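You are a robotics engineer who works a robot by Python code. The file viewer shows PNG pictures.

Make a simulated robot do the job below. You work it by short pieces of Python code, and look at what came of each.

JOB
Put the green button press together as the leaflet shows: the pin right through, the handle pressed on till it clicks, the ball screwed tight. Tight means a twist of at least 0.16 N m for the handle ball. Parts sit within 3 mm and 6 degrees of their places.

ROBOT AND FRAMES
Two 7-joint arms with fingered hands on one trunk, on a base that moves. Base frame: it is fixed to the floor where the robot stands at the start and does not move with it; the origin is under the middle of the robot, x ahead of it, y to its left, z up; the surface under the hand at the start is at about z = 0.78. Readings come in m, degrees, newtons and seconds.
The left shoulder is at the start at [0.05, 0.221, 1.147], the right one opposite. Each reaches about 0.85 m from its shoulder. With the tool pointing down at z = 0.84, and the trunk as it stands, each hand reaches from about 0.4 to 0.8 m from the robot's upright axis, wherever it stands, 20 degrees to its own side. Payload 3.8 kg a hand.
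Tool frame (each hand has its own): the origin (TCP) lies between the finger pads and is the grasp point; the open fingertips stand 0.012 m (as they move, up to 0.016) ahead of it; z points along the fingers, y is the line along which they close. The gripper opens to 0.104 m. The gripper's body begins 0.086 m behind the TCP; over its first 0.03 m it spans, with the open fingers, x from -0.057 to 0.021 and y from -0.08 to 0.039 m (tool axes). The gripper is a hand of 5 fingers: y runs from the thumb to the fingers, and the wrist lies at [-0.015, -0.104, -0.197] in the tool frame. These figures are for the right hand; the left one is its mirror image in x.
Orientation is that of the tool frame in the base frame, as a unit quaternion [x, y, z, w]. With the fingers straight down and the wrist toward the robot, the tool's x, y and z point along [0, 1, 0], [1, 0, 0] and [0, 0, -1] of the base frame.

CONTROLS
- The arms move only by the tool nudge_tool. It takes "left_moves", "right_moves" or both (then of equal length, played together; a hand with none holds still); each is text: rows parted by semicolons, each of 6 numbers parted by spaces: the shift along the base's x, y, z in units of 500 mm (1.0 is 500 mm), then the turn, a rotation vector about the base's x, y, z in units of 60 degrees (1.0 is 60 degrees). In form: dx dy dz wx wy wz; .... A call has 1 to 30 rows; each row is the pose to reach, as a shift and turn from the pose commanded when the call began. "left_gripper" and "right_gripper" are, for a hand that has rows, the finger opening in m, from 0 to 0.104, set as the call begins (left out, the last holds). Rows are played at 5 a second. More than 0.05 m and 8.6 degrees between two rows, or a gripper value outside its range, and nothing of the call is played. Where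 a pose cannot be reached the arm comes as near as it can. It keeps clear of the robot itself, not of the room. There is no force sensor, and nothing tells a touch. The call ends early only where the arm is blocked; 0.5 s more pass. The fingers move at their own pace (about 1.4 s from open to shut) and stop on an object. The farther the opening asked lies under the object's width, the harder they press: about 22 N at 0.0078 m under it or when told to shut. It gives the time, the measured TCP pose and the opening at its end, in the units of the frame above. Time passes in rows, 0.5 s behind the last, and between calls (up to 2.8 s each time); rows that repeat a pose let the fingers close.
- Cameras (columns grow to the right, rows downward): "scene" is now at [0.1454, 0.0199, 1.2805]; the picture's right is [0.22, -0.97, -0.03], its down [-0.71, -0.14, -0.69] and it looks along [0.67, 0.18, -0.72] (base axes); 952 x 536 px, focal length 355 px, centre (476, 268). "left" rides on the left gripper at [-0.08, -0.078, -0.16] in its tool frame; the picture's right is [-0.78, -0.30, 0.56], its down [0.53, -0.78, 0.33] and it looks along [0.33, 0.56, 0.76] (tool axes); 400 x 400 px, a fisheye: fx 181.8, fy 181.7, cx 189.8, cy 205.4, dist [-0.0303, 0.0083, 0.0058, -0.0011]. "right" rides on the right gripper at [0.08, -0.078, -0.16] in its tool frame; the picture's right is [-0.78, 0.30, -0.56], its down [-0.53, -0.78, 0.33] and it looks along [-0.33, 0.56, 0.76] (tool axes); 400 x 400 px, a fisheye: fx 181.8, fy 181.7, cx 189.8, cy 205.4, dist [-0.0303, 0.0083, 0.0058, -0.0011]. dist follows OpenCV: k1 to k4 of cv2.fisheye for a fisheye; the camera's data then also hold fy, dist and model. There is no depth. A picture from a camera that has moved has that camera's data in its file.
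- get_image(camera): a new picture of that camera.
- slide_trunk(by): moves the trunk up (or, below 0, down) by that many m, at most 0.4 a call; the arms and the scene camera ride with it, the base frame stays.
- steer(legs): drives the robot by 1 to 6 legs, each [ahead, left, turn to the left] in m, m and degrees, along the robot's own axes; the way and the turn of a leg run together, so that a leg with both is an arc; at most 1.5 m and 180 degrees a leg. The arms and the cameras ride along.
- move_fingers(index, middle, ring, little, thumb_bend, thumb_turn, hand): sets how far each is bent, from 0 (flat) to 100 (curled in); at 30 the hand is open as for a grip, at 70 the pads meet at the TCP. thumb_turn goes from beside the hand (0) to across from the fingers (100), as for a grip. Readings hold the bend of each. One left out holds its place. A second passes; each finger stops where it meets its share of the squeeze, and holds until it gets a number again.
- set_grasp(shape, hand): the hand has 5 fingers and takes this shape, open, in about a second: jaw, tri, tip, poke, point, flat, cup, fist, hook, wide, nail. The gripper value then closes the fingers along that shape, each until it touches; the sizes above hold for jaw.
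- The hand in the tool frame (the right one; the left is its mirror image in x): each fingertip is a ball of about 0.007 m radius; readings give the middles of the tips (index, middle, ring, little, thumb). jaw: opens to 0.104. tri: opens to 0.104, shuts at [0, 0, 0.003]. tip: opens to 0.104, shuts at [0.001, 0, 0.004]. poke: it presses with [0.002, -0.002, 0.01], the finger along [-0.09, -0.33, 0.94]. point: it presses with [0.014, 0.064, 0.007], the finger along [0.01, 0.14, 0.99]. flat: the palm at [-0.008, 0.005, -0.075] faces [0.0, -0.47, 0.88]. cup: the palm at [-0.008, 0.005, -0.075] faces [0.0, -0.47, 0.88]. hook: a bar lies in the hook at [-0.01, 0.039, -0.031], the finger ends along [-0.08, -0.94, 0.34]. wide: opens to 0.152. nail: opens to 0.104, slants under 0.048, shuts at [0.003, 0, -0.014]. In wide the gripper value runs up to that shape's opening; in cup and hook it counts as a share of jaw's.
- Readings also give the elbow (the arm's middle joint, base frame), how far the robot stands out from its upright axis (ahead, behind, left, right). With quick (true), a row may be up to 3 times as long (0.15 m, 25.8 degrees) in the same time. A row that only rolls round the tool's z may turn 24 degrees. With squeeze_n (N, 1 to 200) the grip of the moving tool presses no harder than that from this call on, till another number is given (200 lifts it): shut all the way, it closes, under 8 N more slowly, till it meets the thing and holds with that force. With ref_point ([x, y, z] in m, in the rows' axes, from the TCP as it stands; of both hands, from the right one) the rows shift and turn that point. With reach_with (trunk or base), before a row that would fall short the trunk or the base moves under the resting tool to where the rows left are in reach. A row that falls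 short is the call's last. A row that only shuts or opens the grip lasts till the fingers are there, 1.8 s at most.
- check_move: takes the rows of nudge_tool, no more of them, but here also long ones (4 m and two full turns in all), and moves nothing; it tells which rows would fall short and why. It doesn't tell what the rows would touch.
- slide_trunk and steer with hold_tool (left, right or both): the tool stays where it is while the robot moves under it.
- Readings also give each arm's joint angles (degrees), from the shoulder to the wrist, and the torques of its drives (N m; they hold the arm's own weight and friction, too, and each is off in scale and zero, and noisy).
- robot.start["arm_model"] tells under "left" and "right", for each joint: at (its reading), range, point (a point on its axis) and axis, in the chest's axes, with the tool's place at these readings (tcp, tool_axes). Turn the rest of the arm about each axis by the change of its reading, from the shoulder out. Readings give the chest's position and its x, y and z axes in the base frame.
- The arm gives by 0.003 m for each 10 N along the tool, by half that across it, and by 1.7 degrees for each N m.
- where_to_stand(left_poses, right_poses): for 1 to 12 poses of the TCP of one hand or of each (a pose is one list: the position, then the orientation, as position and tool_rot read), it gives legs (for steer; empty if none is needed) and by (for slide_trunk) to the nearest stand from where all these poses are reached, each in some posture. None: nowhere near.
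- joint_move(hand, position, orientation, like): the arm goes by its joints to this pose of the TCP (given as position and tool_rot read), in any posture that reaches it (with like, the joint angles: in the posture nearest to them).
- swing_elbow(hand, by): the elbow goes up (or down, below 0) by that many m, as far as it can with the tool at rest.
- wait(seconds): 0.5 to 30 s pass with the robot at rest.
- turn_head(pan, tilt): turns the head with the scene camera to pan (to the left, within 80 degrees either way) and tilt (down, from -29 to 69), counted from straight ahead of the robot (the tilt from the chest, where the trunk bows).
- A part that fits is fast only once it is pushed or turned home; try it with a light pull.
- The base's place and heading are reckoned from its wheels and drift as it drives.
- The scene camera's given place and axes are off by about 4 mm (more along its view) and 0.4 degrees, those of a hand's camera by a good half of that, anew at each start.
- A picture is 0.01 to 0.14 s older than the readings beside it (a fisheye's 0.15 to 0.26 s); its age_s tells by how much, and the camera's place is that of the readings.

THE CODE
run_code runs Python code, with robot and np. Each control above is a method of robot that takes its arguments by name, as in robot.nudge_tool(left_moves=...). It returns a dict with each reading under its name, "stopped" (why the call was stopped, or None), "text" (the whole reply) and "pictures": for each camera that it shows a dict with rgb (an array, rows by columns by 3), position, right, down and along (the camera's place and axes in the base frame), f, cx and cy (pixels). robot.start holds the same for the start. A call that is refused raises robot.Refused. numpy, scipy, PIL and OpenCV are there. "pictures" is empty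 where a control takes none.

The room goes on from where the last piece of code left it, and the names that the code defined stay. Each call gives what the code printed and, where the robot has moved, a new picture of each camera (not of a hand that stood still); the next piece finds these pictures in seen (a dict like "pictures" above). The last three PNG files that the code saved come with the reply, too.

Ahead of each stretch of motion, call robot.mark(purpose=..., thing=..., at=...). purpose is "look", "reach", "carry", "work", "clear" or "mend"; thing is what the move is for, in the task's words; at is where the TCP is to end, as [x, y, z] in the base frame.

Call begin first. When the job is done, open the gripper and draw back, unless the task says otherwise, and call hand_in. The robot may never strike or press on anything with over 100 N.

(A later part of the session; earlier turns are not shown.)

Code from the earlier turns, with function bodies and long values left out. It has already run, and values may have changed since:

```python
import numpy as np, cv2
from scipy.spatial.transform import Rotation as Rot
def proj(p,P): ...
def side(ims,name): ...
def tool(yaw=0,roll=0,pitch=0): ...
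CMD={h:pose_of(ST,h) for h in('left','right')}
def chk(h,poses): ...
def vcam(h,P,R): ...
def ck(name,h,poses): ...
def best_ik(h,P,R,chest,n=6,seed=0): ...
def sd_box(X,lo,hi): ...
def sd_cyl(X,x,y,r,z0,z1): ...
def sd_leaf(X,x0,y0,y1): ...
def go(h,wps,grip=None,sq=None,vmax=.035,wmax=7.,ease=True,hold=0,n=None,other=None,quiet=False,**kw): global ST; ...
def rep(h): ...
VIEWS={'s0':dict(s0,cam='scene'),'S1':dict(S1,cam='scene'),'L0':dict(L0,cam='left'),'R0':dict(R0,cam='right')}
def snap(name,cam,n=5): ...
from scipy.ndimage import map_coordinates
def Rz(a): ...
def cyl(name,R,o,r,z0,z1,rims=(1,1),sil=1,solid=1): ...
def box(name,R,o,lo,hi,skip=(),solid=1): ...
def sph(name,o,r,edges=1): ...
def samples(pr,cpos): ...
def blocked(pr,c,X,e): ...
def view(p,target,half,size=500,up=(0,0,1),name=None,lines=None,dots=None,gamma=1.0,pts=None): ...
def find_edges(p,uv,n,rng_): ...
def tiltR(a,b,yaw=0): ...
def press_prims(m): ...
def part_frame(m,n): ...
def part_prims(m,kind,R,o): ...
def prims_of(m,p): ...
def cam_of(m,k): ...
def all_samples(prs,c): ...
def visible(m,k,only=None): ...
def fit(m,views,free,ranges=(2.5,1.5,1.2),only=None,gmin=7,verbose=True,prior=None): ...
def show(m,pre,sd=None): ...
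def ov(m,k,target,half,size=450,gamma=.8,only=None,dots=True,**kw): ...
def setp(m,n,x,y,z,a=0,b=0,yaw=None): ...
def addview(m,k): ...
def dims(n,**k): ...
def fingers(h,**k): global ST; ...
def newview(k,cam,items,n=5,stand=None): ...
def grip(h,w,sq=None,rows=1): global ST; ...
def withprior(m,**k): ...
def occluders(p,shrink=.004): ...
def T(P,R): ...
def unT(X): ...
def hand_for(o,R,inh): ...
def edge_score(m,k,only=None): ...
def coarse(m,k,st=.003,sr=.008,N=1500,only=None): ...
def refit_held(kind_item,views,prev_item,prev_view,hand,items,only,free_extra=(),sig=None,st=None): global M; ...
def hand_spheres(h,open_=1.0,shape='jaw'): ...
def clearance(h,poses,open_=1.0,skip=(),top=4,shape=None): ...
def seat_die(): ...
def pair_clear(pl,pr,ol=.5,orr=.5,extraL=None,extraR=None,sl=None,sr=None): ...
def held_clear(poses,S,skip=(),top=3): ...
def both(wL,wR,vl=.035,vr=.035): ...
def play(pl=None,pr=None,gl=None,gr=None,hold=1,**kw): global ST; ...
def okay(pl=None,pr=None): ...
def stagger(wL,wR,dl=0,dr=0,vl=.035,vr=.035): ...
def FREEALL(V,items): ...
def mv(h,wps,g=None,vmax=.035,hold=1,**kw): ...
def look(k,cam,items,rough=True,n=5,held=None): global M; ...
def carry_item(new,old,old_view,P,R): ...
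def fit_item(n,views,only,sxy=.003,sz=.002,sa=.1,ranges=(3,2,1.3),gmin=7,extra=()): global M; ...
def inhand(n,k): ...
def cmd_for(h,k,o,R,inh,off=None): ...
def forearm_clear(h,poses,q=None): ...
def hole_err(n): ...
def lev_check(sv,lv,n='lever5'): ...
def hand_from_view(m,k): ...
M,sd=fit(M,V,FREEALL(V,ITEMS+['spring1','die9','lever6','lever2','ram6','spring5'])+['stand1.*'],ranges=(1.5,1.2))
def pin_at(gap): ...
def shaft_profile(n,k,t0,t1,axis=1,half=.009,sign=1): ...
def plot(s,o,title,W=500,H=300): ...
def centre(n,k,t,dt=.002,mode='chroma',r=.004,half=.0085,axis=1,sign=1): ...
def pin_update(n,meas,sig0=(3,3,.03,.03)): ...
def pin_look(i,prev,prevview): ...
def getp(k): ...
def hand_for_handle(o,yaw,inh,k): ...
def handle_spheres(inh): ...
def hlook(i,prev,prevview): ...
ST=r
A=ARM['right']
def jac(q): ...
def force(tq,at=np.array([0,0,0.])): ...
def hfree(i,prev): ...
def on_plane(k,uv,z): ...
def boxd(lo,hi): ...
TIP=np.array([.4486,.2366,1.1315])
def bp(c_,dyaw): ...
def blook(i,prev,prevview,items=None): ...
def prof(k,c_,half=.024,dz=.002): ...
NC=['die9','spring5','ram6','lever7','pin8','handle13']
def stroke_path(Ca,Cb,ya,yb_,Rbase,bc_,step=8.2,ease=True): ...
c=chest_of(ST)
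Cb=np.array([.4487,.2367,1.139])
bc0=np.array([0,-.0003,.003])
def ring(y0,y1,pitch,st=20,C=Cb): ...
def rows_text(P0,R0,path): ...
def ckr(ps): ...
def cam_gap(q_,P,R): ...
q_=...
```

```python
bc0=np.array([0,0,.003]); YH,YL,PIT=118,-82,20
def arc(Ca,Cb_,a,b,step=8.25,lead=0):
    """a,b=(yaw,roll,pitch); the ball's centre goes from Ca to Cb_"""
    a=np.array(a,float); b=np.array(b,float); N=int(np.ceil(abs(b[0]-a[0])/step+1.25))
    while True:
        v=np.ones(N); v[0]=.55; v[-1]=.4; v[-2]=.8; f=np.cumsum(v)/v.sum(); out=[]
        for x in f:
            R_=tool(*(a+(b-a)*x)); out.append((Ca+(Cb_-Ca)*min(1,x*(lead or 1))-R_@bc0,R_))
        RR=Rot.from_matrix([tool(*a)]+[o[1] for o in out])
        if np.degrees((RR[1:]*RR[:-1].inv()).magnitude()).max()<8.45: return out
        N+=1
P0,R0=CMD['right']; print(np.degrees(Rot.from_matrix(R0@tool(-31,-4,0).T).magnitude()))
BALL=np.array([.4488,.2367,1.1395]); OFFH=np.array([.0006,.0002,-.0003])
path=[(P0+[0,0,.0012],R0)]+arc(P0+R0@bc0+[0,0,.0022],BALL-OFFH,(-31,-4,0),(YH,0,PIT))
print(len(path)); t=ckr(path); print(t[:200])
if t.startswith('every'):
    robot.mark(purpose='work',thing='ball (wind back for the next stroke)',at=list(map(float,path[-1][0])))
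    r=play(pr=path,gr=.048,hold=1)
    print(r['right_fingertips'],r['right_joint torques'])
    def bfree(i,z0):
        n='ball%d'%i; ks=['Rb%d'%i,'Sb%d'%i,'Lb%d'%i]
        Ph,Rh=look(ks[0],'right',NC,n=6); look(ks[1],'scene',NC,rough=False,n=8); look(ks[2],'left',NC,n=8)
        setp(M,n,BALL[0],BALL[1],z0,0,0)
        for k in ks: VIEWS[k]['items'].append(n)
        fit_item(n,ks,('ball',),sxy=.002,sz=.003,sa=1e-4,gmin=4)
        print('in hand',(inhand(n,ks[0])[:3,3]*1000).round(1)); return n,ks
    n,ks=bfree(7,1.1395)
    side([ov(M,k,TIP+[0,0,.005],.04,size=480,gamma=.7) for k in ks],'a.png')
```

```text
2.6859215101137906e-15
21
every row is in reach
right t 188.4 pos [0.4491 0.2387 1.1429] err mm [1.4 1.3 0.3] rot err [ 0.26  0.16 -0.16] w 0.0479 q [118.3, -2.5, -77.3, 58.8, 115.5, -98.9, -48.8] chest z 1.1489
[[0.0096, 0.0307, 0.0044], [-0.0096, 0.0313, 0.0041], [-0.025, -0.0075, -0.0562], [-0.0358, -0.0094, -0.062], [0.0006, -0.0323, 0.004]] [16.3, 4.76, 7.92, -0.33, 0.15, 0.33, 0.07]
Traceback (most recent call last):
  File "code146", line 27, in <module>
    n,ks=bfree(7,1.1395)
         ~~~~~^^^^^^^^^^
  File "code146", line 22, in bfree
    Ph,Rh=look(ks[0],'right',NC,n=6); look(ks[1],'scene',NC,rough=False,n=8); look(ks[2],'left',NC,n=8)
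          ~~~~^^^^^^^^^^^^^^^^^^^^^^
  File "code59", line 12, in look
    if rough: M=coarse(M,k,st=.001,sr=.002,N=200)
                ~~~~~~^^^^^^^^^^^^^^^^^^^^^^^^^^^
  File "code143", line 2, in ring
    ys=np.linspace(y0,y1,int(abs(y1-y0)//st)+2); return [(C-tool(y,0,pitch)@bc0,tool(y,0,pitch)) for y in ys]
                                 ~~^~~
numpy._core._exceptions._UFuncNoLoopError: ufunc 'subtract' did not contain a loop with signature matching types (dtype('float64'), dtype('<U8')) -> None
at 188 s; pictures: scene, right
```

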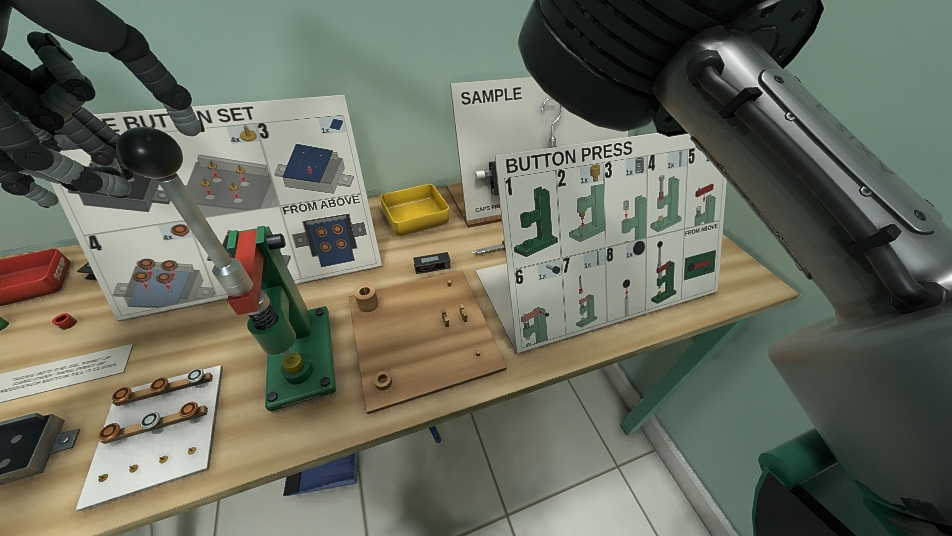

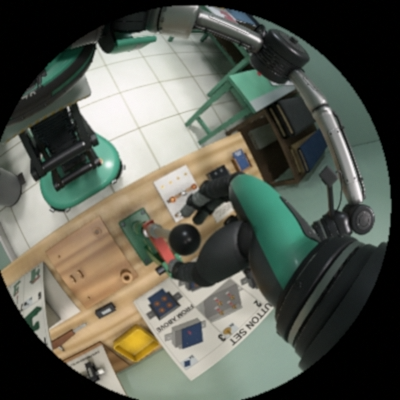

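```python
import ast
src=open('lib.py').read(); tree=ast.parse(src)
names={n_.name:n_ for n_ in tree.body if isinstance(n_,ast.FunctionDef)}
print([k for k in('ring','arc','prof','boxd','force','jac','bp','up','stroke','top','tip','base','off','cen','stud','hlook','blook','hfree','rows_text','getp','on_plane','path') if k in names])
yaw_ring=ring; yaw_arc=arc
for n_ in tree.body:
    if isinstance(n_,ast.FunctionDef) and n_.name in('ring','arc'):
        print(ast.get_source_segment(src,n_)); exec(ast.get_source_segment(src,n_),globals())
n,ks=bfree(7,1.1395)
side([ov(M,k,TIP+[0,0,.005],.04,size=480,gamma=.7) for k in ks],'a.png')
```

```text
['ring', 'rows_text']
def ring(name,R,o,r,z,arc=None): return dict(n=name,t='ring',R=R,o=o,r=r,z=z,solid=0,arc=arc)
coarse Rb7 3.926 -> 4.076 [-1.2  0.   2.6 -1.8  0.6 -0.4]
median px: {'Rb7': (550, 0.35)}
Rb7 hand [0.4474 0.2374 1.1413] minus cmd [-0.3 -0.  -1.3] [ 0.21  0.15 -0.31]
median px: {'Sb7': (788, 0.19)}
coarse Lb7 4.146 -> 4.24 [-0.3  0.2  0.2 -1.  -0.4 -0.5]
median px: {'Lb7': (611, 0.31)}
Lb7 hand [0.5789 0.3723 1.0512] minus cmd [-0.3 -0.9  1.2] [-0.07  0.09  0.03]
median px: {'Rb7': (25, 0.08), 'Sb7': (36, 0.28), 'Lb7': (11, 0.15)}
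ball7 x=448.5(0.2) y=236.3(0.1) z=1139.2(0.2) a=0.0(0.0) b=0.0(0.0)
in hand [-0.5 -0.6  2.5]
at 188 s; pictures: a.png
```

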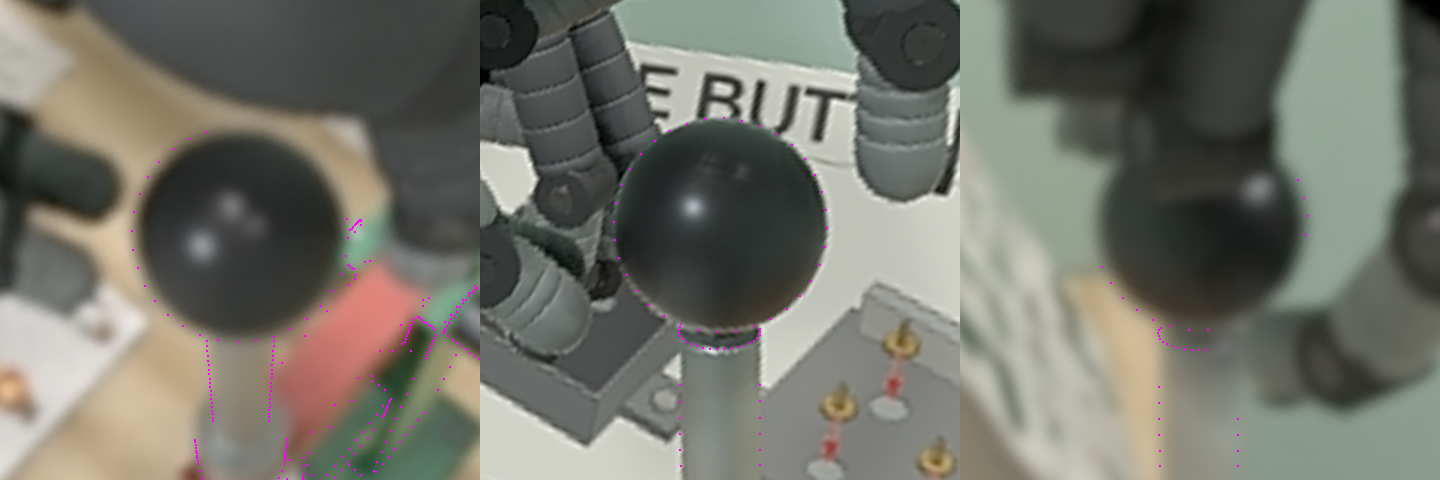

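```python
def cw_stroke(Cend,sq,yl=YL):
    P0,R0=CMD['right']
    path=[(P0,R0)]+yaw_arc(P0+R0@bc0,Cend,(YH,0,PIT),(yl,0,PIT))
    t=ckr(path); print(len(path),t[:200]); assert t.startswith('every')
    robot.mark(purpose='work',thing='ball',at=list(map(float,path[-1][0])))
    r=play(pr=path,gr=0.0,hold=1,squeeze_n=sq); print(r['right_fingertips'],r['right_joint torques']); return r
r=cw_stroke(np.array([.4485,.2363,1.1379]),7.9)
n,ks=bfree(8,1.1384)
side([ov(M,k,TIP+[0,0,.005],.04,size=480,gamma=.7) for k in ks],'a.png')
```

```text
27 every row is in reach
right t 194.8 pos [0.4483 0.2359 1.1425] err mm [-0.3  0.6  1.8] rot err [-0.25 -0.15  0.01] w 0.0264 q [135.1, -7.2, -98.4, 61.0, 118.6, -111.4, 147.6] chest z 1.1448
[[0.0091, 0.018, 0.0043], [-0.0087, 0.0188, 0.004], [-0.0253, -0.0045, -0.0646], [-0.0377, -0.0052, -0.0705], [-0.0001, -0.0243, 0.0033]] [14.43, 7.46, 5.22, -3.56, -0.44, -0.05, 0.08]
coarse Rb8 3.512 -> 3.604 [-1.   1.5  6.2 -1.  -0.1  0.8]
median px: {'Rb8': (447, 0.5)}
Rb8 hand [0.4491 0.2354 1.1415] minus cmd [0.5 0.1 0.8] [-0.11 -0.16 -0.11]
median px: {'Sb8': (777, 0.25)}
coarse Lb8 4.024 -> 4.186 [ 0.2  1.2  2.2 -1.  -0.1  0.4]
median px: {'Lb8': (612, 0.29)}
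Lb8 hand [0.5791 0.3725 1.0517] minus cmd [-0.1 -0.7  1.7] [-0.05  0.02  0.09]
median px: {'Rb8': (16, 0.22), 'Sb8': (13, 0.08), 'Lb8': (21, 0.8)}
ball8 x=448.7(0.2) y=237.1(0.2) z=1138.7(0.2) a=0.0(0.0) b=0.0(0.0)
in hand [-0.2 -0.7  3.3]
at 195 s; pictures: scene, right, a.png
```

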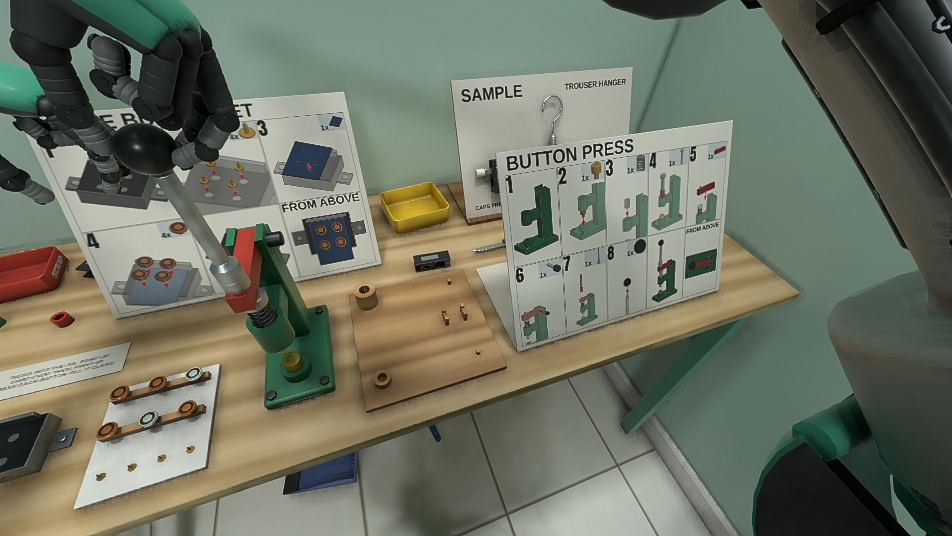

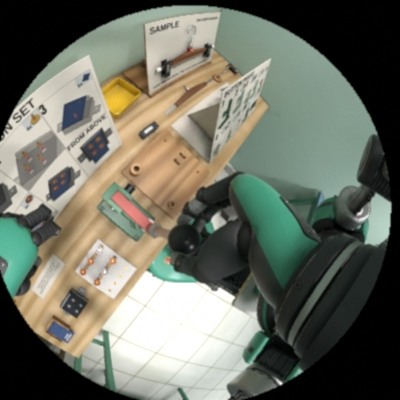

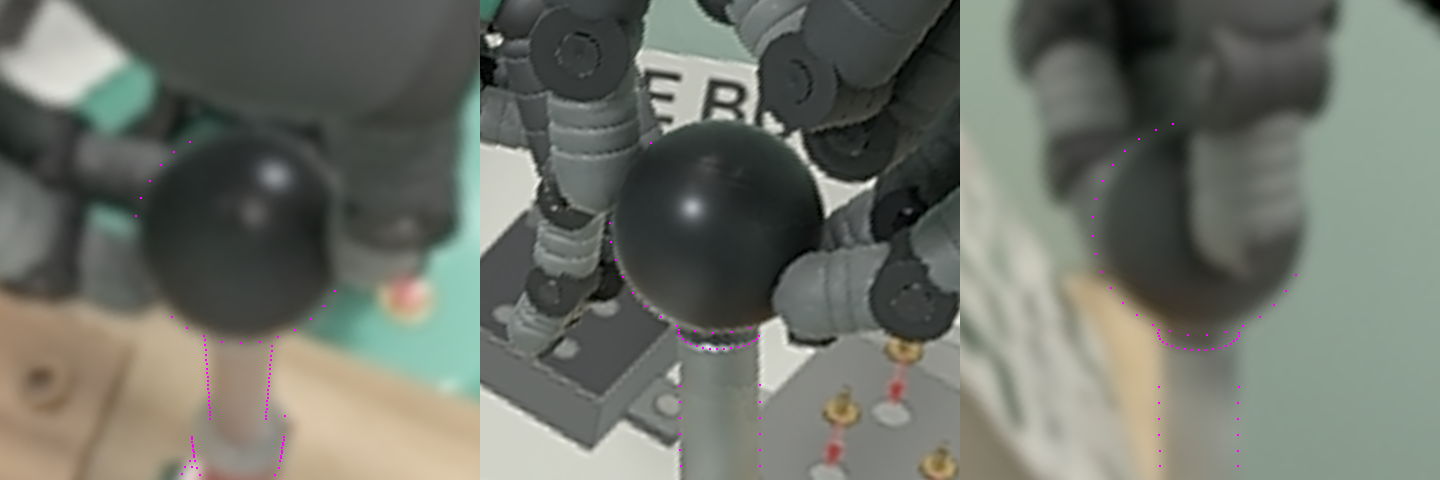

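```python
def gap(k,z0=None):
    """ball centre over the rod's shoulder, from the ball's glint and outline and the shoulder's bright rim (scene camera)"""
    q_=cam_of(M,k); c0=np.array([.4487,.2366,1.13]); los=c0-q_['position']; l=np.cross([0,0,1],los); l/=np.linalg.norm(l)
    s=np.arange(-.022,.0221,.0002); z=np.arange(1.105,1.165,.0002)
    W=c0*[1,1,0]+s[None,:,None]*l+z[:,None,None]*np.array([0,0,1.]); uv=proj(q_,W.reshape(-1,3))-.5
    I=map_coordinates(q_['rgb'].astype(float).mean(2),[uv[:,1],uv[:,0]],order=3).reshape(len(z),len(s))
    m=(z[:,None]>1.132)&(z[:,None]<1.150)&(s[None]>0)&(s[None]<.009); w=np.where(m,np.clip(I-I[m].max()*.55,0,None),0); zg=(w*z[:,None]).sum()/w.sum()
    pr_=I[:,np.abs(s)<.003].mean(1); m=(z>1.113)&(z<1.1185); w=np.where(m,np.clip(pr_-(pr_[m].max()+np.median(pr_[(z>1.106)&(z<1.111)]))/2,0,None),0); zr=(w*z).sum()/w.sum()
    return round(zg*1000,2),round(zr*1000,2),round((zg-zr)*1000,2)
for k in('Sb5','Sb6','Sb7','Sb8'): print(k,gap(k))
def wind_back(zc,yl=YL):
    P0,R0=CMD['right']
    path=[(P0,R0)]+yaw_arc(P0+R0@bc0,np.array([.4487,.2364,zc]),(yl,0,PIT),(YH,0,PIT))
    t=ckr(path); print(len(path),t[:200]); assert t.startswith('every')
    robot.mark(purpose='work',thing='ball (wind back for the next stroke)',at=list(map(float,path[-1][0])))
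    r=play(pr=path,gr=.048,hold=1); print(r['right_joint torques']); return r
r=wind_back(1.1393)
n,ks=bfree(9,1.1384); print(gap('Sb9'))
side([ov(M,k,TIP+[0,0,.0],.028,size=480,gamma=.7,dots=False) for k in ('Sb7','Sb9')],'a.png')
```

```text
Sb5 (np.float64(1143.08), np.float64(1116.11), np.float64(26.97))
Sb6 (np.float64(1142.96), np.float64(1116.53), np.float64(26.42))
Sb7 (np.float64(1142.4), np.float64(1115.92), np.float64(26.48))
Sb8 (np.float64(1142.26), np.float64(1116.49), np.float64(25.77))
27 every row is in reach
right t 202.0 pos [0.4485 0.2386 1.1432] err mm [0.3 1.3 1.1] rot err [ 0.12  0.24 -0.18] w 0.0484 q [120.4, -2.5, -79.8, 58.1, 118.3, -98.0, -49.6] chest z 1.1452
[16.32, 5.2, 7.66, -0.79, 0.13, 0.31, 0.04]
coarse Rb9 3.78 -> 4.13 [-1.1  0.3  3.  -1.7  2.3  0.8]
median px: {'Rb9': (555, 0.43)}
Rb9 hand [0.4495 0.237  1.1416] minus cmd [ 1.3 -0.3 -0.5] [ 0.19  0.17 -0.24]
median px: {'Sb9': (775, 0.23)}
coarse Lb9 3.831 -> 4.123 [ 0.9  0.3  2.6 -2.1  0.2 -0.5]
median px: {'Lb9': (609, 0.28)}
Lb9 hand [0.5799 0.3725 1.0513] minus cmd [ 0.7 -0.7  1.3] [-0.05  0.1   0.1 ]
median px: {'Rb9': (27, 0.21), 'Sb9': (36, 0.3), 'Lb9': (12, 0.06)}
ball9 x=448.4(0.2) y=237.1(0.1) z=1138.7(0.2) a=0.0(0.0) b=0.0(0.0)
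in hand [0.9 1.5 2.6]
(np.float64(1141.91), np.float64(1116.16), np.float64(25.75))
at 202 s; pictures: scene, right, a.png
```

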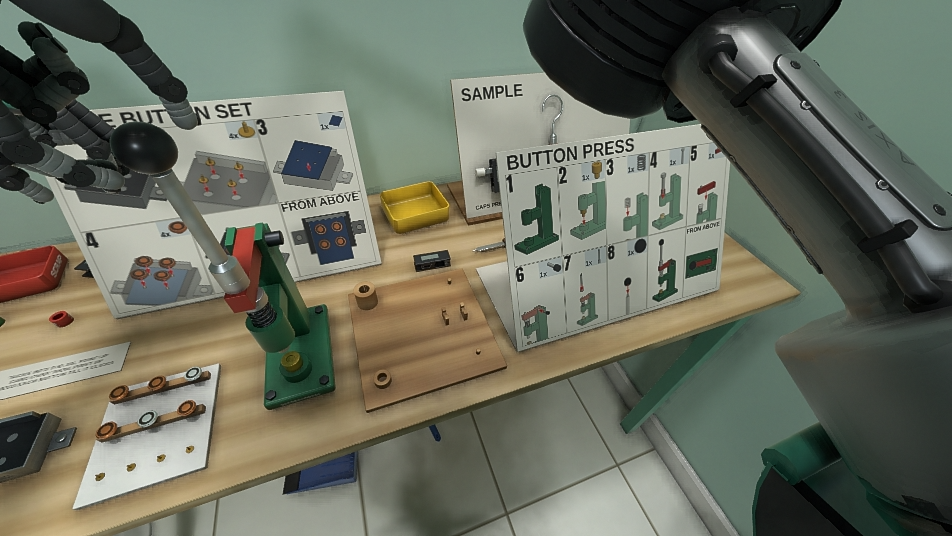

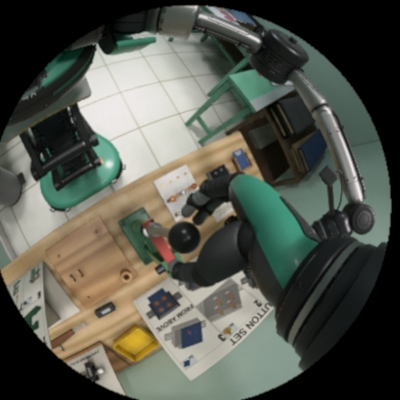

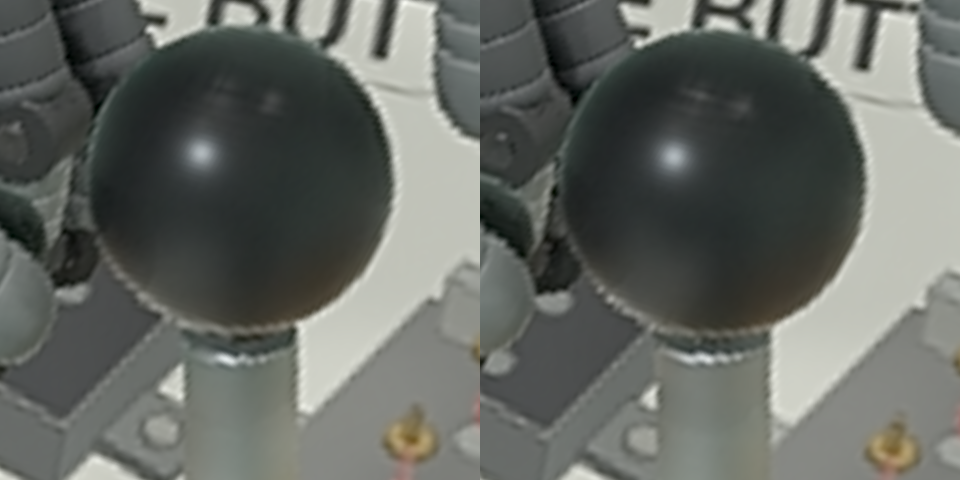

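```python
GAPS=[25.76]; zb=1.1386; IDX=10
def measure():
    global IDX
    k='Sb%d'%IDX; IDX+=1; look(k,'scene',NC,rough=False,n=8); g=gap(k); print('   gap',k,[float(x) for x in g]); return k,g
for it in range(3):
    r=cw_stroke(np.array([.4485,.2363,zb-.0007-.0007]),7.9)
    k,g=measure(); dz=GAPS[-1]-g[2]; GAPS.append(float(g[2])); print('   sank',round(dz,2))
    if dz<.5 or r['stopped']: break
    zb-=.0007
    r=wind_back(zb+.0006)
    if r['stopped']: break
print(GAPS,zb)
n,ks=bfree(IDX,zb); IDX+=1; print(gap(ks[1]))
side([ov(M,k,TIP+[0,0,.0],.035,size=480,gamma=.7,dots=False) for k in ks],'a.png')
```

```text
27 every row is in reach
right t 208.6 pos [0.449  0.2366 1.142 ] err mm [0.4 1.3 2. ] rot err [-0.12 -0.44 -0.28] w 0.0272 q [135.5, -7.3, -99.3, 61.4, 119.2, -110.7, 147.8] chest z 1.1481
[[0.0095, 0.0217, 0.0041], [-0.0086, 0.0192, 0.0038], [-0.0251, -0.0039, -0.065], [-0.0376, -0.0059, -0.0699], [-0.0009, -0.0226, 0.0031]] [13.18, 8.75, 4.93, -3.87, -0.68, -0.05, 0.11]
median px: {'Sb10': (773, 0.24)}
   gap Sb10 [1141.89, 1116.85, 25.04]
   sank 0.72
27 every row is in reach
right t 215.7 pos [0.448  0.2381 1.1427] err mm [-0.2  0.8  1.4] rot err [ 0.36  0.3  -0.2 ] w 0.0482 q [120.5, -2.4, -79.7, 58.1, 118.4, -97.9, -49.5] chest z 1.1434
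[15.2, 3.85, 8.0, -0.59, 0.08, 0.42, 0.07]
27 every row is in reach
right t 222.6 pos [0.449  0.2362 1.1401] err mm [0.4 0.9 0.8] rot err [-0.15  0.01 -0.2 ] w 0.0278 q [135.8, -7.4, -100.0, 61.1, 120.1, -110.5, 147.3] chest z 1.1469
[[0.0089, 0.0196, 0.0035], [-0.0083, 0.0194, 0.0046], [-0.0246, -0.0038, -0.0666], [-0.037, -0.0057, -0.0711], [0.0004, -0.024, 0.0031]] [15.01, 9.52, 6.5, -3.27, -0.43, -0.18, -0.01]
median px: {'Sb11': (771, 0.23)}
   gap Sb11 [1140.57, 1116.15, 24.41]
   sank 0.63
27 every row is in reach
right t 229.7 pos [0.4492 0.237  1.1422] err mm [ 1.  -0.3  1.6] rot err [ 0.18  0.02 -0.14] w 0.048 q [120.9, -2.3, -80.2, 58.3, 118.7, -97.8, -49.6] chest z 1.1426
[15.26, 4.51, 8.17, -0.7, 0.12, 0.25, -0.02]
27 every row is in reach
right t 236.4 pos [0.4485 0.2362 1.1405] err mm [-0.1  0.9  1.9] rot err [-0.13 -0.31 -0.37] w 0.0294 q [135.7, -7.2, -99.7, 61.5, 119.7, -110.5, 147.8] chest z 1.1438
[[0.0084, 0.021, 0.003], [-0.0095, 0.0203, 0.0037], [-0.0248, -0.0045, -0.0658], [-0.0364, -0.0058, -0.0696], [-0.0002, -0.0219, 0.003]] [13.25, 8.31, 4.67, -3.7, -0.77, 0.05, 0.32]
median px: {'Sb12': (774, 0.23)}
   gap Sb12 [1140.34, 1116.67, 23.67]
   sank 0.74
27 every row is in reach
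right t 243.3 pos [0.4476 0.2387 1.1417] err mm [-0.6  1.4  1.8] rot err [ 0.07 -0.08  0.12] w 0.0482 q [119.9, -2.4, -79.3, 58.7, 117.6, -98.0, -49.4] chest z 1.1444
[14.8, 4.65, 7.75, -0.37, 0.1, 0.34, 0.05]
[25.76, 25.04, 24.41, 23.67] 1.1365000000000003
coarse Rb13 3.559 -> 4.11 [ 1.8  0.4  2.9 -1.5  1.7  0.3]
median px: {'Rb13': (543, 0.37)}
Rb13 hand [0.4482 0.2375 1.1402] minus cmd [-0.   0.1  0.3] [ 0.11 -0.08  0.06]
median px: {'Sb13': (783, 0.21)}
coarse Lb13 3.796 -> 4.266 [ 0.8  2.2  2.7 -2.   0.4  0.1]
median px: {'Lb13': (632, 0.33)}
Lb13 hand [0.58   0.3728 1.0521] minus cmd [ 0.8 -0.4  2.1] [-0.08  0.02  0.14]
median px: {'Rb13': (24, 0.15), 'Sb13': (36, 0.33), 'Lb13': (12, 0.1)}
ball13 x=448.2(0.2) y=236.3(0.1) z=1136.8(0.2) a=0.0(0.0) b=0.0(0.0)
in hand [0.5 0.2 3.5]
(np.float64(1139.7), np.float64(1116.0), np.float64(23.7))
at 243 s; pictures: scene, a.png
```

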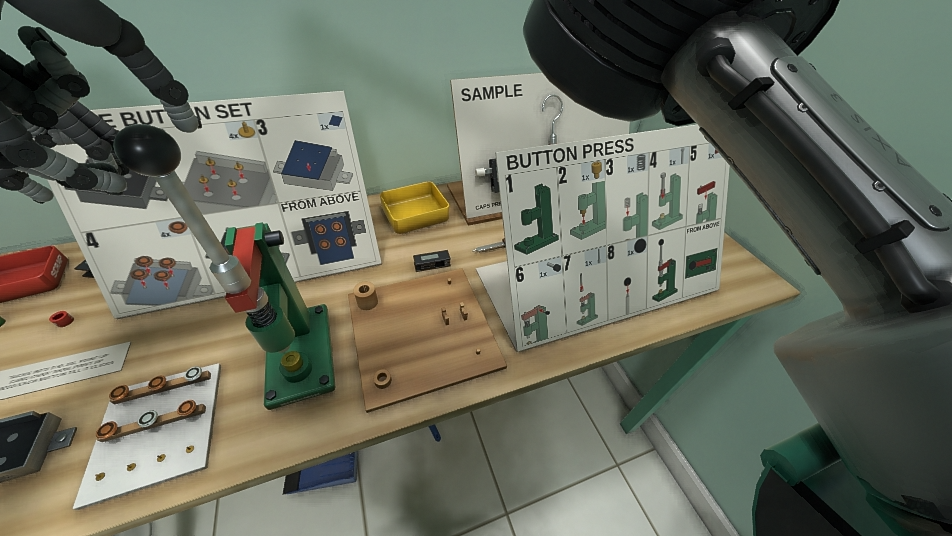

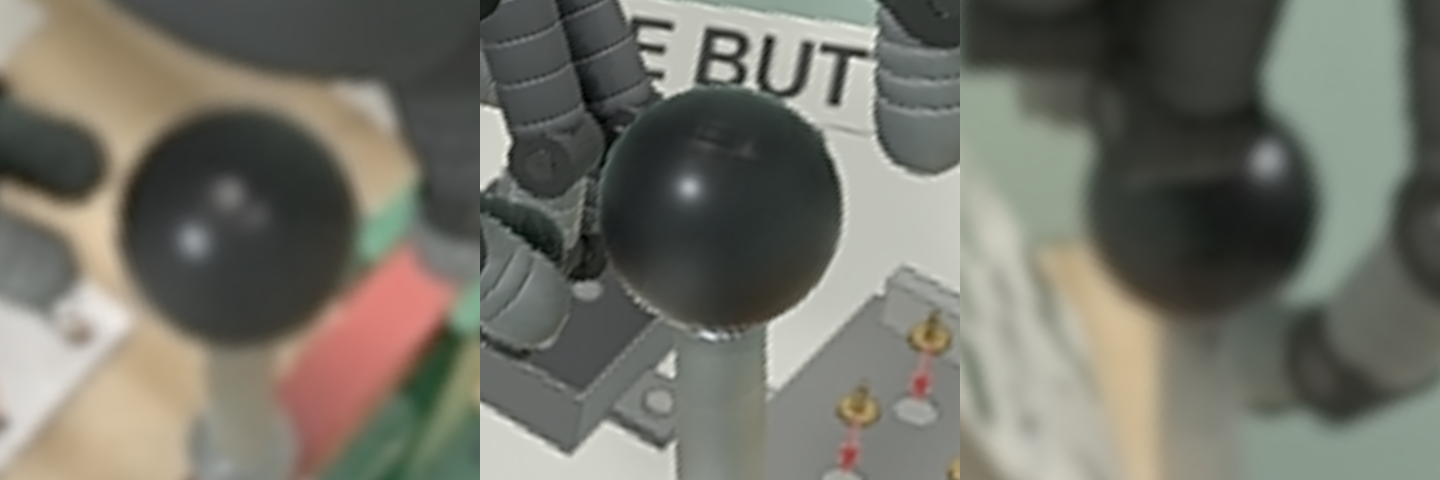

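```python
zb=1.1366
r=cw_stroke(np.array([.4484,.2363,zb-.0014]),7.9)
k,g=measure(); dz=GAPS[-1]-g[2]; GAPS.append(float(g[2])); print('   sank',round(dz,2))
side([ov(M,kk,TIP+[0,0,-.003],.025,size=480,gamma=.7,dots=False) for kk in ('Sb11','Sb12',k)],'a.png')
```

```text
27 every row is in reach
right t 250.1 pos [0.4481 0.2351 1.1398] err mm [-0.4 -0.2  1.8] rot err [-0.13 -0.29 -0.48] w 0.0268 q [135.3, -7.0, -99.4, 61.7, 119.3, -110.5, 148.0] chest z 1.1467
[[0.0089, 0.0193, 0.0036], [-0.0075, 0.0199, 0.0034], [-0.0246, -0.004, -0.0659], [-0.0367, -0.0065, -0.0697], [-0.0008, -0.023, 0.003]] [12.56, 7.06, 4.75, -3.78, -0.62, -0.08, 0.24]
median px: {'Sb14': (775, 0.22)}
   gap Sb14 [1139.54, 1116.56, 22.98]
   sank 0.69
at 250 s; pictures: scene, right, a.png
```

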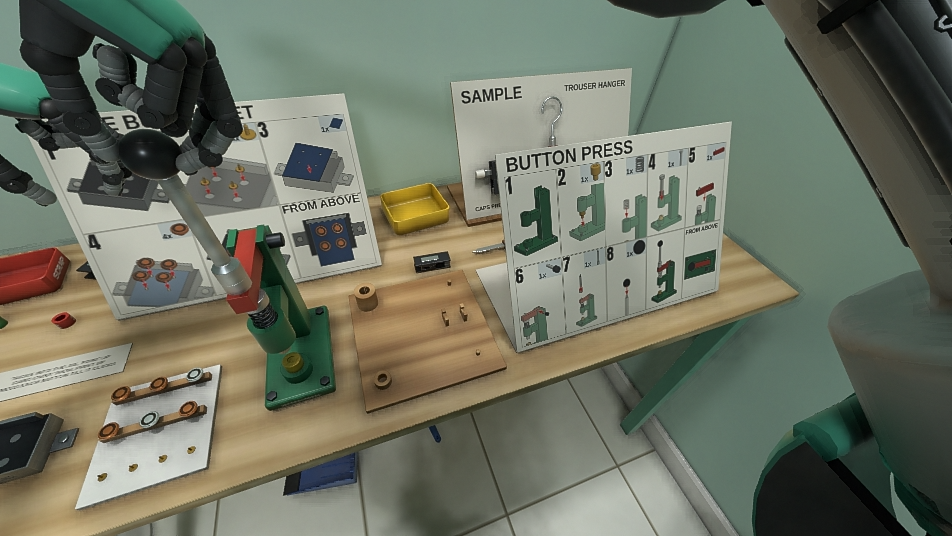

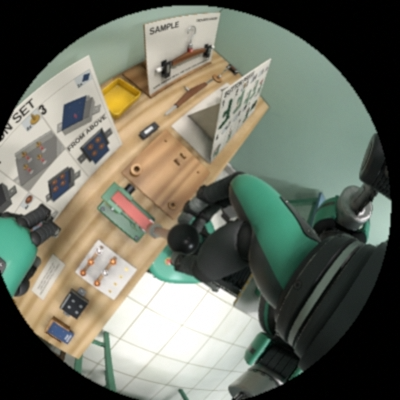

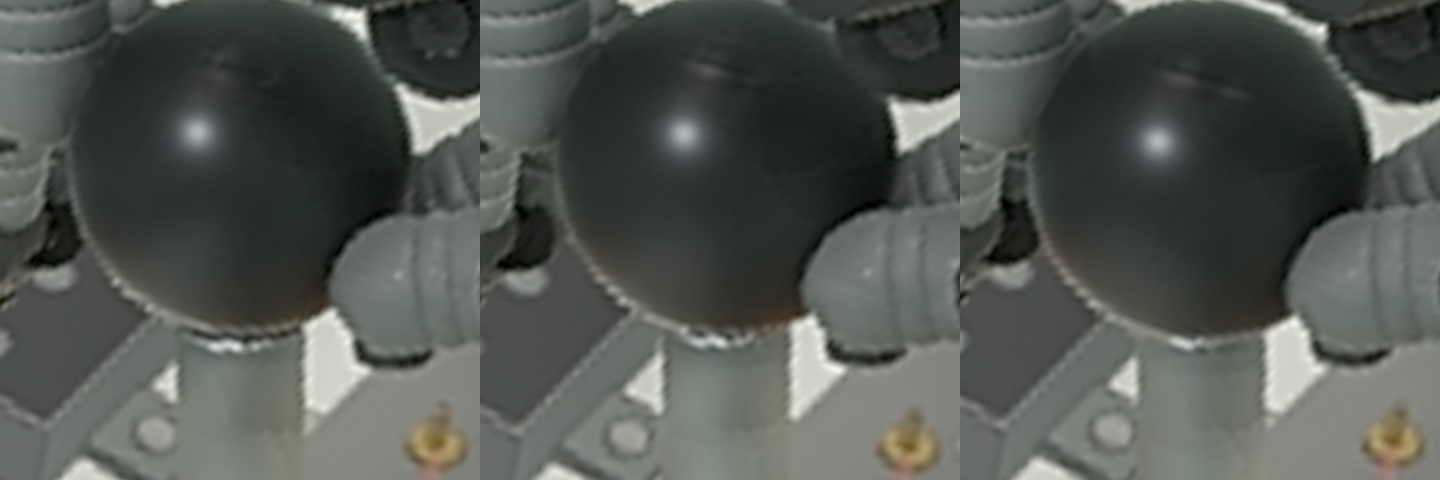

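```python
zb=1.1359
r=wind_back(zb+.0004)
def full(zb):
    """all three cameras: handle and ball fitted anew; gives the ball's centre along the handle's axis"""
    global IDX
    i=IDX; IDX+=1; n,ks=bfree(i,zb); return i,ks
def along(i):
    ks=['Rb%d'%i,'Sb%d'%i,'Lb%d'%i]; h='handle%d'%(100+i); setp(M,h,*[M['handle13.'+c_] for c_ in'xyzab'])
    for k in ks: VIEWS[k]['items']=[h if x.startswith('handle') else x for x in VIEWS[k]['items']]
    fit_item(h,ks,('socket','rod'),sxy=.001,sz=.001,sa=.02,gmin=2.5)
    zg=gap(ks[1])[0]; Rq,oq=part_frame(M,h); t_=oq+Rq@[0,0,.147]; sway=(t_[:2]-[.4487,.2366])@np.array([.92,.39])*1000
    print('== view',i,'ball over socket foot %.2f'%((M['ball%d.z'%i]-oq[2])*1000),'glint over foot (sway-corrected) %.2f'%(zg-.42*sway-oq[2]*1000),'glint %.2f sway %.2f'%(zg,sway))
i,ks=full(zb); print(gap(ks[1]))
for j in(7,9,13,i): along(j)
```

```text
27 every row is in reach
right t 257.2 pos [0.4488 0.2372 1.1412] err mm [ 0.6 -0.1  2.1] rot err [-0.04 -0.03 -0.15] w 0.0474 q [120.2, -2.5, -79.4, 58.4, 117.6, -98.2, -49.4] chest z 1.1429
[14.95, 4.64, 7.42, -0.12, 0.05, 0.41, 0.0]
coarse Rb15 3.676 -> 4.195 [ 0.5  0.   3.1 -1.7  1.9  0.2]
median px: {'Rb15': (526, 0.39)}
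Rb15 hand [0.4493 0.237  1.1391] minus cmd [ 1.1 -0.3 -0. ] [-0.06 -0.02 -0.12]
median px: {'Sb15': (779, 0.23)}
coarse Lb15 3.911 -> 4.296 [ 1.5  1.6  1.8 -1.9  1.1 -0.6]
median px: {'Lb15': (600, 0.28)}
Lb15 hand [0.5801 0.372  1.0512] minus cmd [ 0.9 -1.2  1.2] [-0.03  0.05  0.01]
median px: {'Rb15': (25, 0.15), 'Sb15': (36, 0.32), 'Lb15': (13, 0.19)}
ball15 x=448.5(0.2) y=236.3(0.1) z=1136.2(0.2) a=0.0(0.0) b=0.0(0.0)
in hand [1.1 0.8 2.8]
(np.float64(1139.19), np.float64(1116.1), np.float64(23.09))
median px: {'Rb7': (69, 0.29), 'Sb7': (112, 0.11), 'Lb7': (94, 0.19)}
handle107 x=448.7(0.2) y=236.3(0.2) z=990.0(0.2) a=-0.1(0.1) b=0.0(0.2)
== view 7 ball over socket foot 149.23 glint over foot (sway-corrected) 152.37 glint 1142.40 sway 0.13
median px: {'Rb9': (71, 0.31), 'Sb9': (112, 0.1), 'Lb9': (98, 0.16)}
handle109 x=448.7(0.2) y=237.2(0.2) z=989.9(0.2) a=-0.2(0.1) b=0.0(0.1)
== view 9 ball over socket foot 148.73 glint over foot (sway-corrected) 151.79 glint 1141.91 sway 0.48
median px: {'Rb13': (74, 0.28), 'Sb13': (103, 0.1), 'Lb13': (94, 0.22)}
handle113 x=448.6(0.2) y=236.2(0.2) z=989.9(0.2) a=-0.2(0.1) b=0.0(0.2)
== view 13 ball over socket foot 146.87 glint over foot (sway-corrected) 149.73 glint 1139.70 sway 0.07
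median px: {'Rb15': (70, 0.28), 'Sb15': (99, 0.13), 'Lb15': (87, 0.22)}
handle115 x=448.7(0.2) y=236.4(0.2) z=990.0(0.2) a=-0.1(0.1) b=0.1(0.2)
== view 15 ball over socket foot 146.25 glint over foot (sway-corrected) 149.09 glint 1139.19 sway 0.29
at 257 s; pictures: scene, right
```

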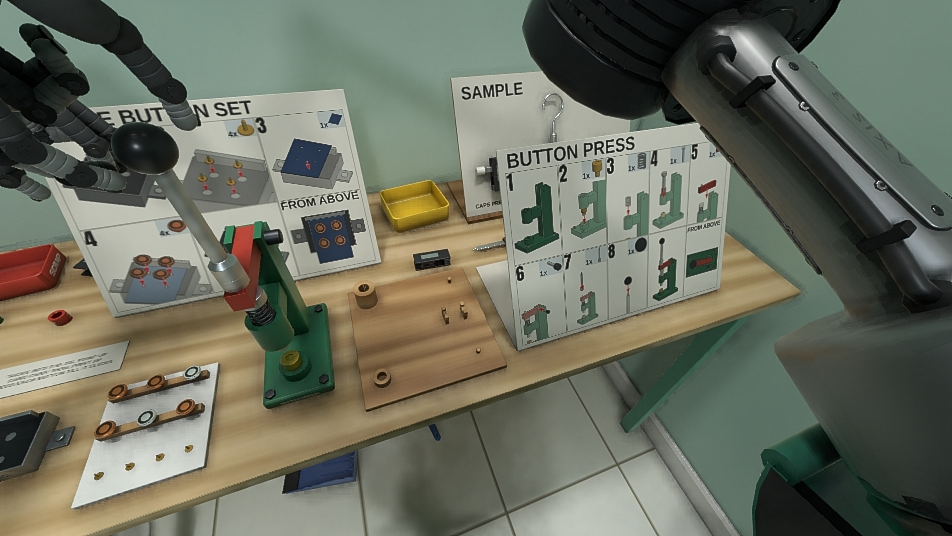

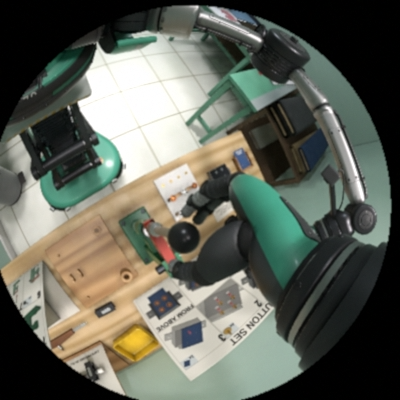

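```python
r=cw_stroke(np.array([.4484,.2363,zb-.0013]),7.9)
i,ks=full(zb-.0007); along(i)
side([ov(M,kk,TIP+[0,0,-.003],.028,size=480,gamma=.7,dots=False) for kk in ks],'a.png')
```

```text
27 every row is in reach
right t 263.6 pos [0.448  0.2348 1.139 ] err mm [-0.5 -0.5  1.6] rot err [-0.02 -0.21 -0.24] w 0.0275 q [135.6, -7.1, -99.3, 61.6, 119.5, -110.6, 147.8] chest z 1.1447
[[0.0091, 0.0202, 0.0046], [-0.0087, 0.0195, 0.0044], [-0.0253, -0.0037, -0.0654], [-0.0371, -0.0061, -0.07], [-0.0007, -0.0229, 0.0026]] [13.64, 7.41, 5.64, -3.5, -0.38, -0.11, 0.05]
coarse Rb16 3.422 -> 3.518 [-1.5  0.7  5.5 -0.7  0.2 -1.2]
median px: {'Rb16': (449, 0.48)}
Rb16 hand [0.4488 0.2362 1.1372] minus cmd [ 0.3  0.9 -0.2] [ 0.12 -0.2  -0.24]
median px: {'Sb16': (774, 0.23)}
coarse Lb16 3.993 -> 4.21 [ 1.2  0.7  1.4 -1.8  1.  -1.4]
median px: {'Lb16': (610, 0.3)}
Lb16 hand [0.5794 0.3719 1.0514] minus cmd [ 0.2 -1.3  1.4] [-0.02  0.03 -0.03]
median px: {'Rb16': (19, 0.17), 'Sb16': (11, 0.32), 'Lb16': (23, 0.33)}
ball16 x=449.0(0.2) y=237.0(0.2) z=1135.7(0.2) a=0.0(0.0) b=0.0(0.0)
in hand [ 0.3 -0.2  1.7]
median px: {'Rb16': (70, 0.29), 'Sb16': (101, 0.12), 'Lb16': (89, 0.13)}
handle116 x=449.0(0.2) y=236.9(0.2) z=989.9(0.2) a=0.2(0.1) b=-0.1(0.2)
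code149:8: RuntimeWarning: invalid value encountered in scalar divide
  pr_=I[:,np.abs(s)<.003].mean(1); m=(z>1.113)&(z<1.1185); w=np.where(m,np.clip(pr_-(pr_[m].max()+np.median(pr_[(z>1.106)&(z<1.111)]))/2,0,None),0); zr=(w*z).sum()/w.sum()
== view 16 ball over socket foot 145.73 glint over foot (sway-corrected) 148.87 glint 1138.79 sway -0.03
at 264 s; pictures: scene, right, a.png
```

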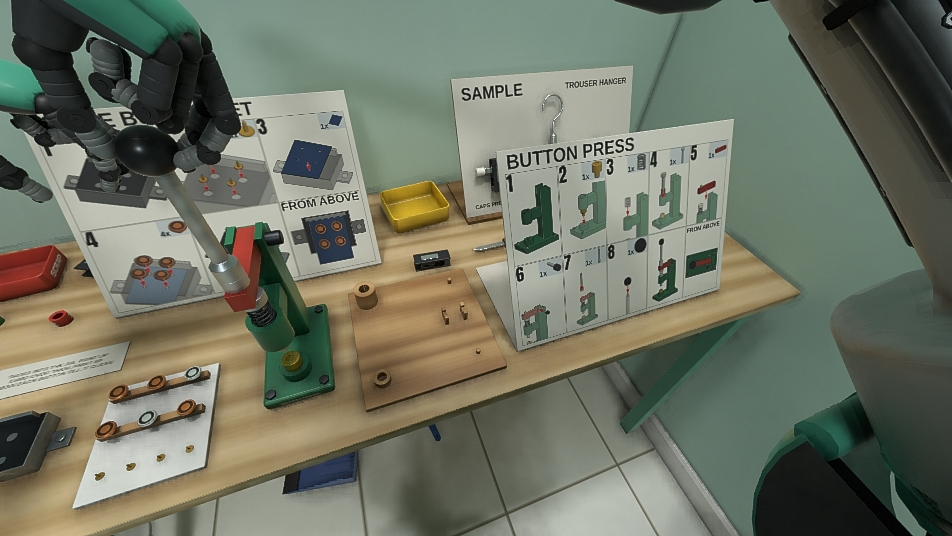

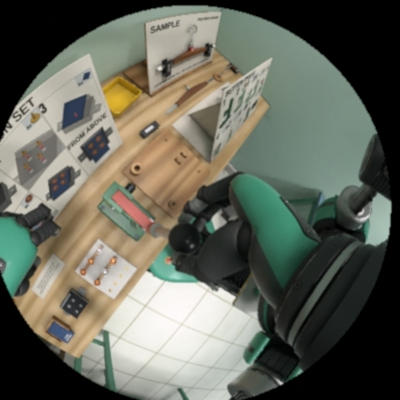

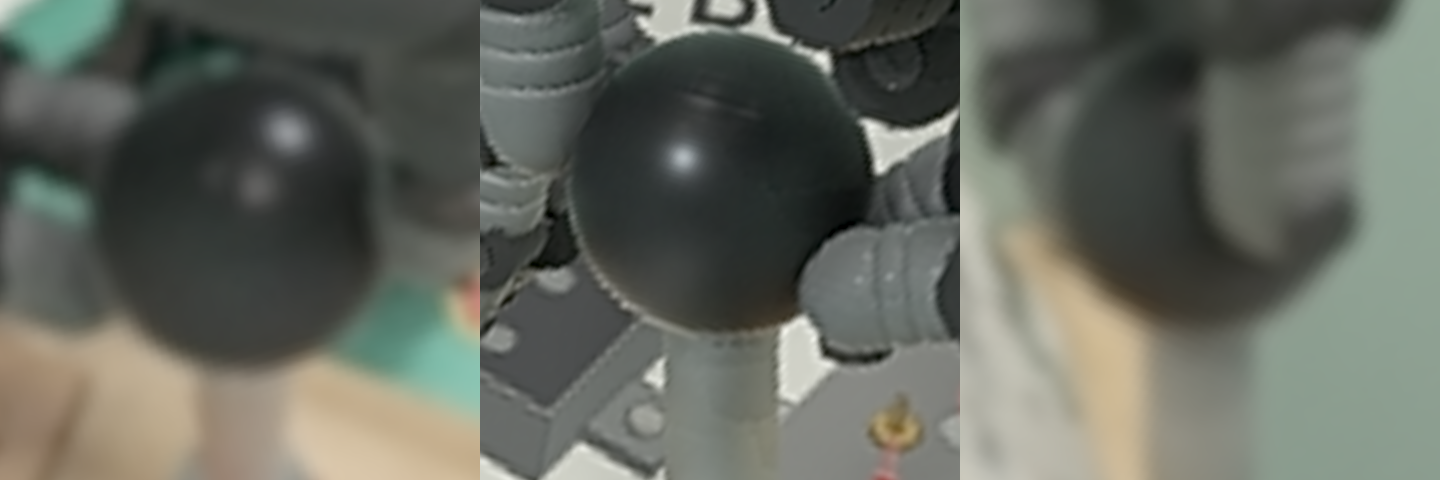

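```python
import warnings; warnings.filterwarnings('ignore')
zb=1.1353
r=wind_back(zb+.0002)
i,ks=full(zb); along(i)
r=cw_stroke(np.array([.4484,.2363,zb-.0011]),7.9)
i,ks=full(zb-.0007); along(i)
side([ov(M,kk,TIP+[0,0,-.003],.028,size=480,gamma=.7,dots=False) for kk in ks],'a.png')
```

```text
27 every row is in reach
right t 270.8 pos [0.4487 0.2378 1.1396] err mm [0.5 0.5 1.3] rot err [0.25 0.2  0.06] w 0.047 q [118.3, -2.2, -78.5, 59.3, 116.2, -97.9, -49.2] chest z 1.1479
[16.32, 3.24, 7.89, -0.41, 0.1, 0.33, 0.06]
coarse Rb17 3.711 -> 4.096 [ 0.8  0.5  2.4 -2.2  1.1  0.5]
median px: {'Rb17': (528, 0.4)}
Rb17 hand [0.4493 0.2368 1.1374] minus cmd [ 1.1 -0.5 -0.9] [ 0.24  0.16 -0.03]
median px: {'Sb17': (769, 0.25)}
coarse Lb17 4.084 -> 4.267 [ 1.9  0.3  2.1 -1.4  0.8 -0.7]
median px: {'Lb17': (602, 0.28)}
Lb17 hand [0.5796 0.3723 1.0508] minus cmd [ 0.4 -0.9  0.8] [-0.06  0.09  0.1 ]
median px: {'Rb17': (26, 0.15), 'Sb17': (36, 0.25), 'Lb17': (12, 0.26)}
ball17 x=448.6(0.2) y=236.5(0.1) z=1135.6(0.2) a=0.0(0.0) b=0.0(0.0)
in hand [0.8 0.6 1.7]
median px: {'Rb17': (71, 0.21), 'Sb17': (92, 0.12), 'Lb17': (89, 0.15)}
handle117 x=448.9(0.2) y=236.8(0.2) z=989.8(0.3) a=-0.0(0.2) b=-0.2(0.2)
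== view 17 ball over socket foot 145.81 glint over foot (sway-corrected) 148.86 glint 1138.61 sway -0.07
27 every row is in reach
right t 277.2 pos [0.4451 0.2355 1.1431] err mm [-3.4  0.2  6.1] rot err [ 0.12 -0.37  0.09] w 0.0242 q [135.6, -6.7, -98.8, 62.2, 119.2, -110.7, 147.9] chest z 1.1444
[[0.0085, 0.0178, 0.0035], [-0.0094, 0.0151, 0.0026], [-0.0252, -0.0055, -0.066], [-0.0375, -0.0053, -0.0709], [-0.0048, -0.0181, 0.0021]] [11.12, 7.39, 2.51, -3.88, -1.31, 0.78, 0.55]
coarse Rb18 3.691 -> 3.847 [ 0.7 -0.2  4.1 -0.8  1.  -0.1]
median px: {'Rb18': (450, 0.4)}
Rb18 hand [0.4437 0.2358 1.1418] minus cmd [-4.9  0.6  4.8] [ 0.17 -0.34  0.01]
median px: {'Sb18': (741, 0.22)}
coarse Lb18 4.016 -> 4.053 [-1.9  3.7 -1.7 -0.   0.7 -1.8]
median px: {'Lb18': (592, 0.4)}
Lb18 hand [0.5769 0.3716 1.0515] minus cmd [-2.3 -1.6  1.5] [-0.14 -0.24 -0.12]
median px: {'Rb18': (5, 0.54), 'Sb18': (7, 0.32), 'Lb18': (10, 0.78)}
ball18 x=449.7(0.6) y=236.1(0.4) z=1135.5(0.4) a=0.0(0.0) b=0.0(0.0)
in hand [6.  2.8 5.8]
median px: {'Rb18': (57, 0.41), 'Sb18': (92, 0.11), 'Lb18': (95, 0.29)}
handle118 x=449.5(0.2) y=235.9(0.2) z=991.7(0.3) a=-1.8(0.2) b=1.9(0.2)
== view 18 ball over socket foot 143.80 glint over foot (sway-corrected) 151.54 glint 1146.00 sway 6.65
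at 277 s; pictures: scene, right, a.png
```

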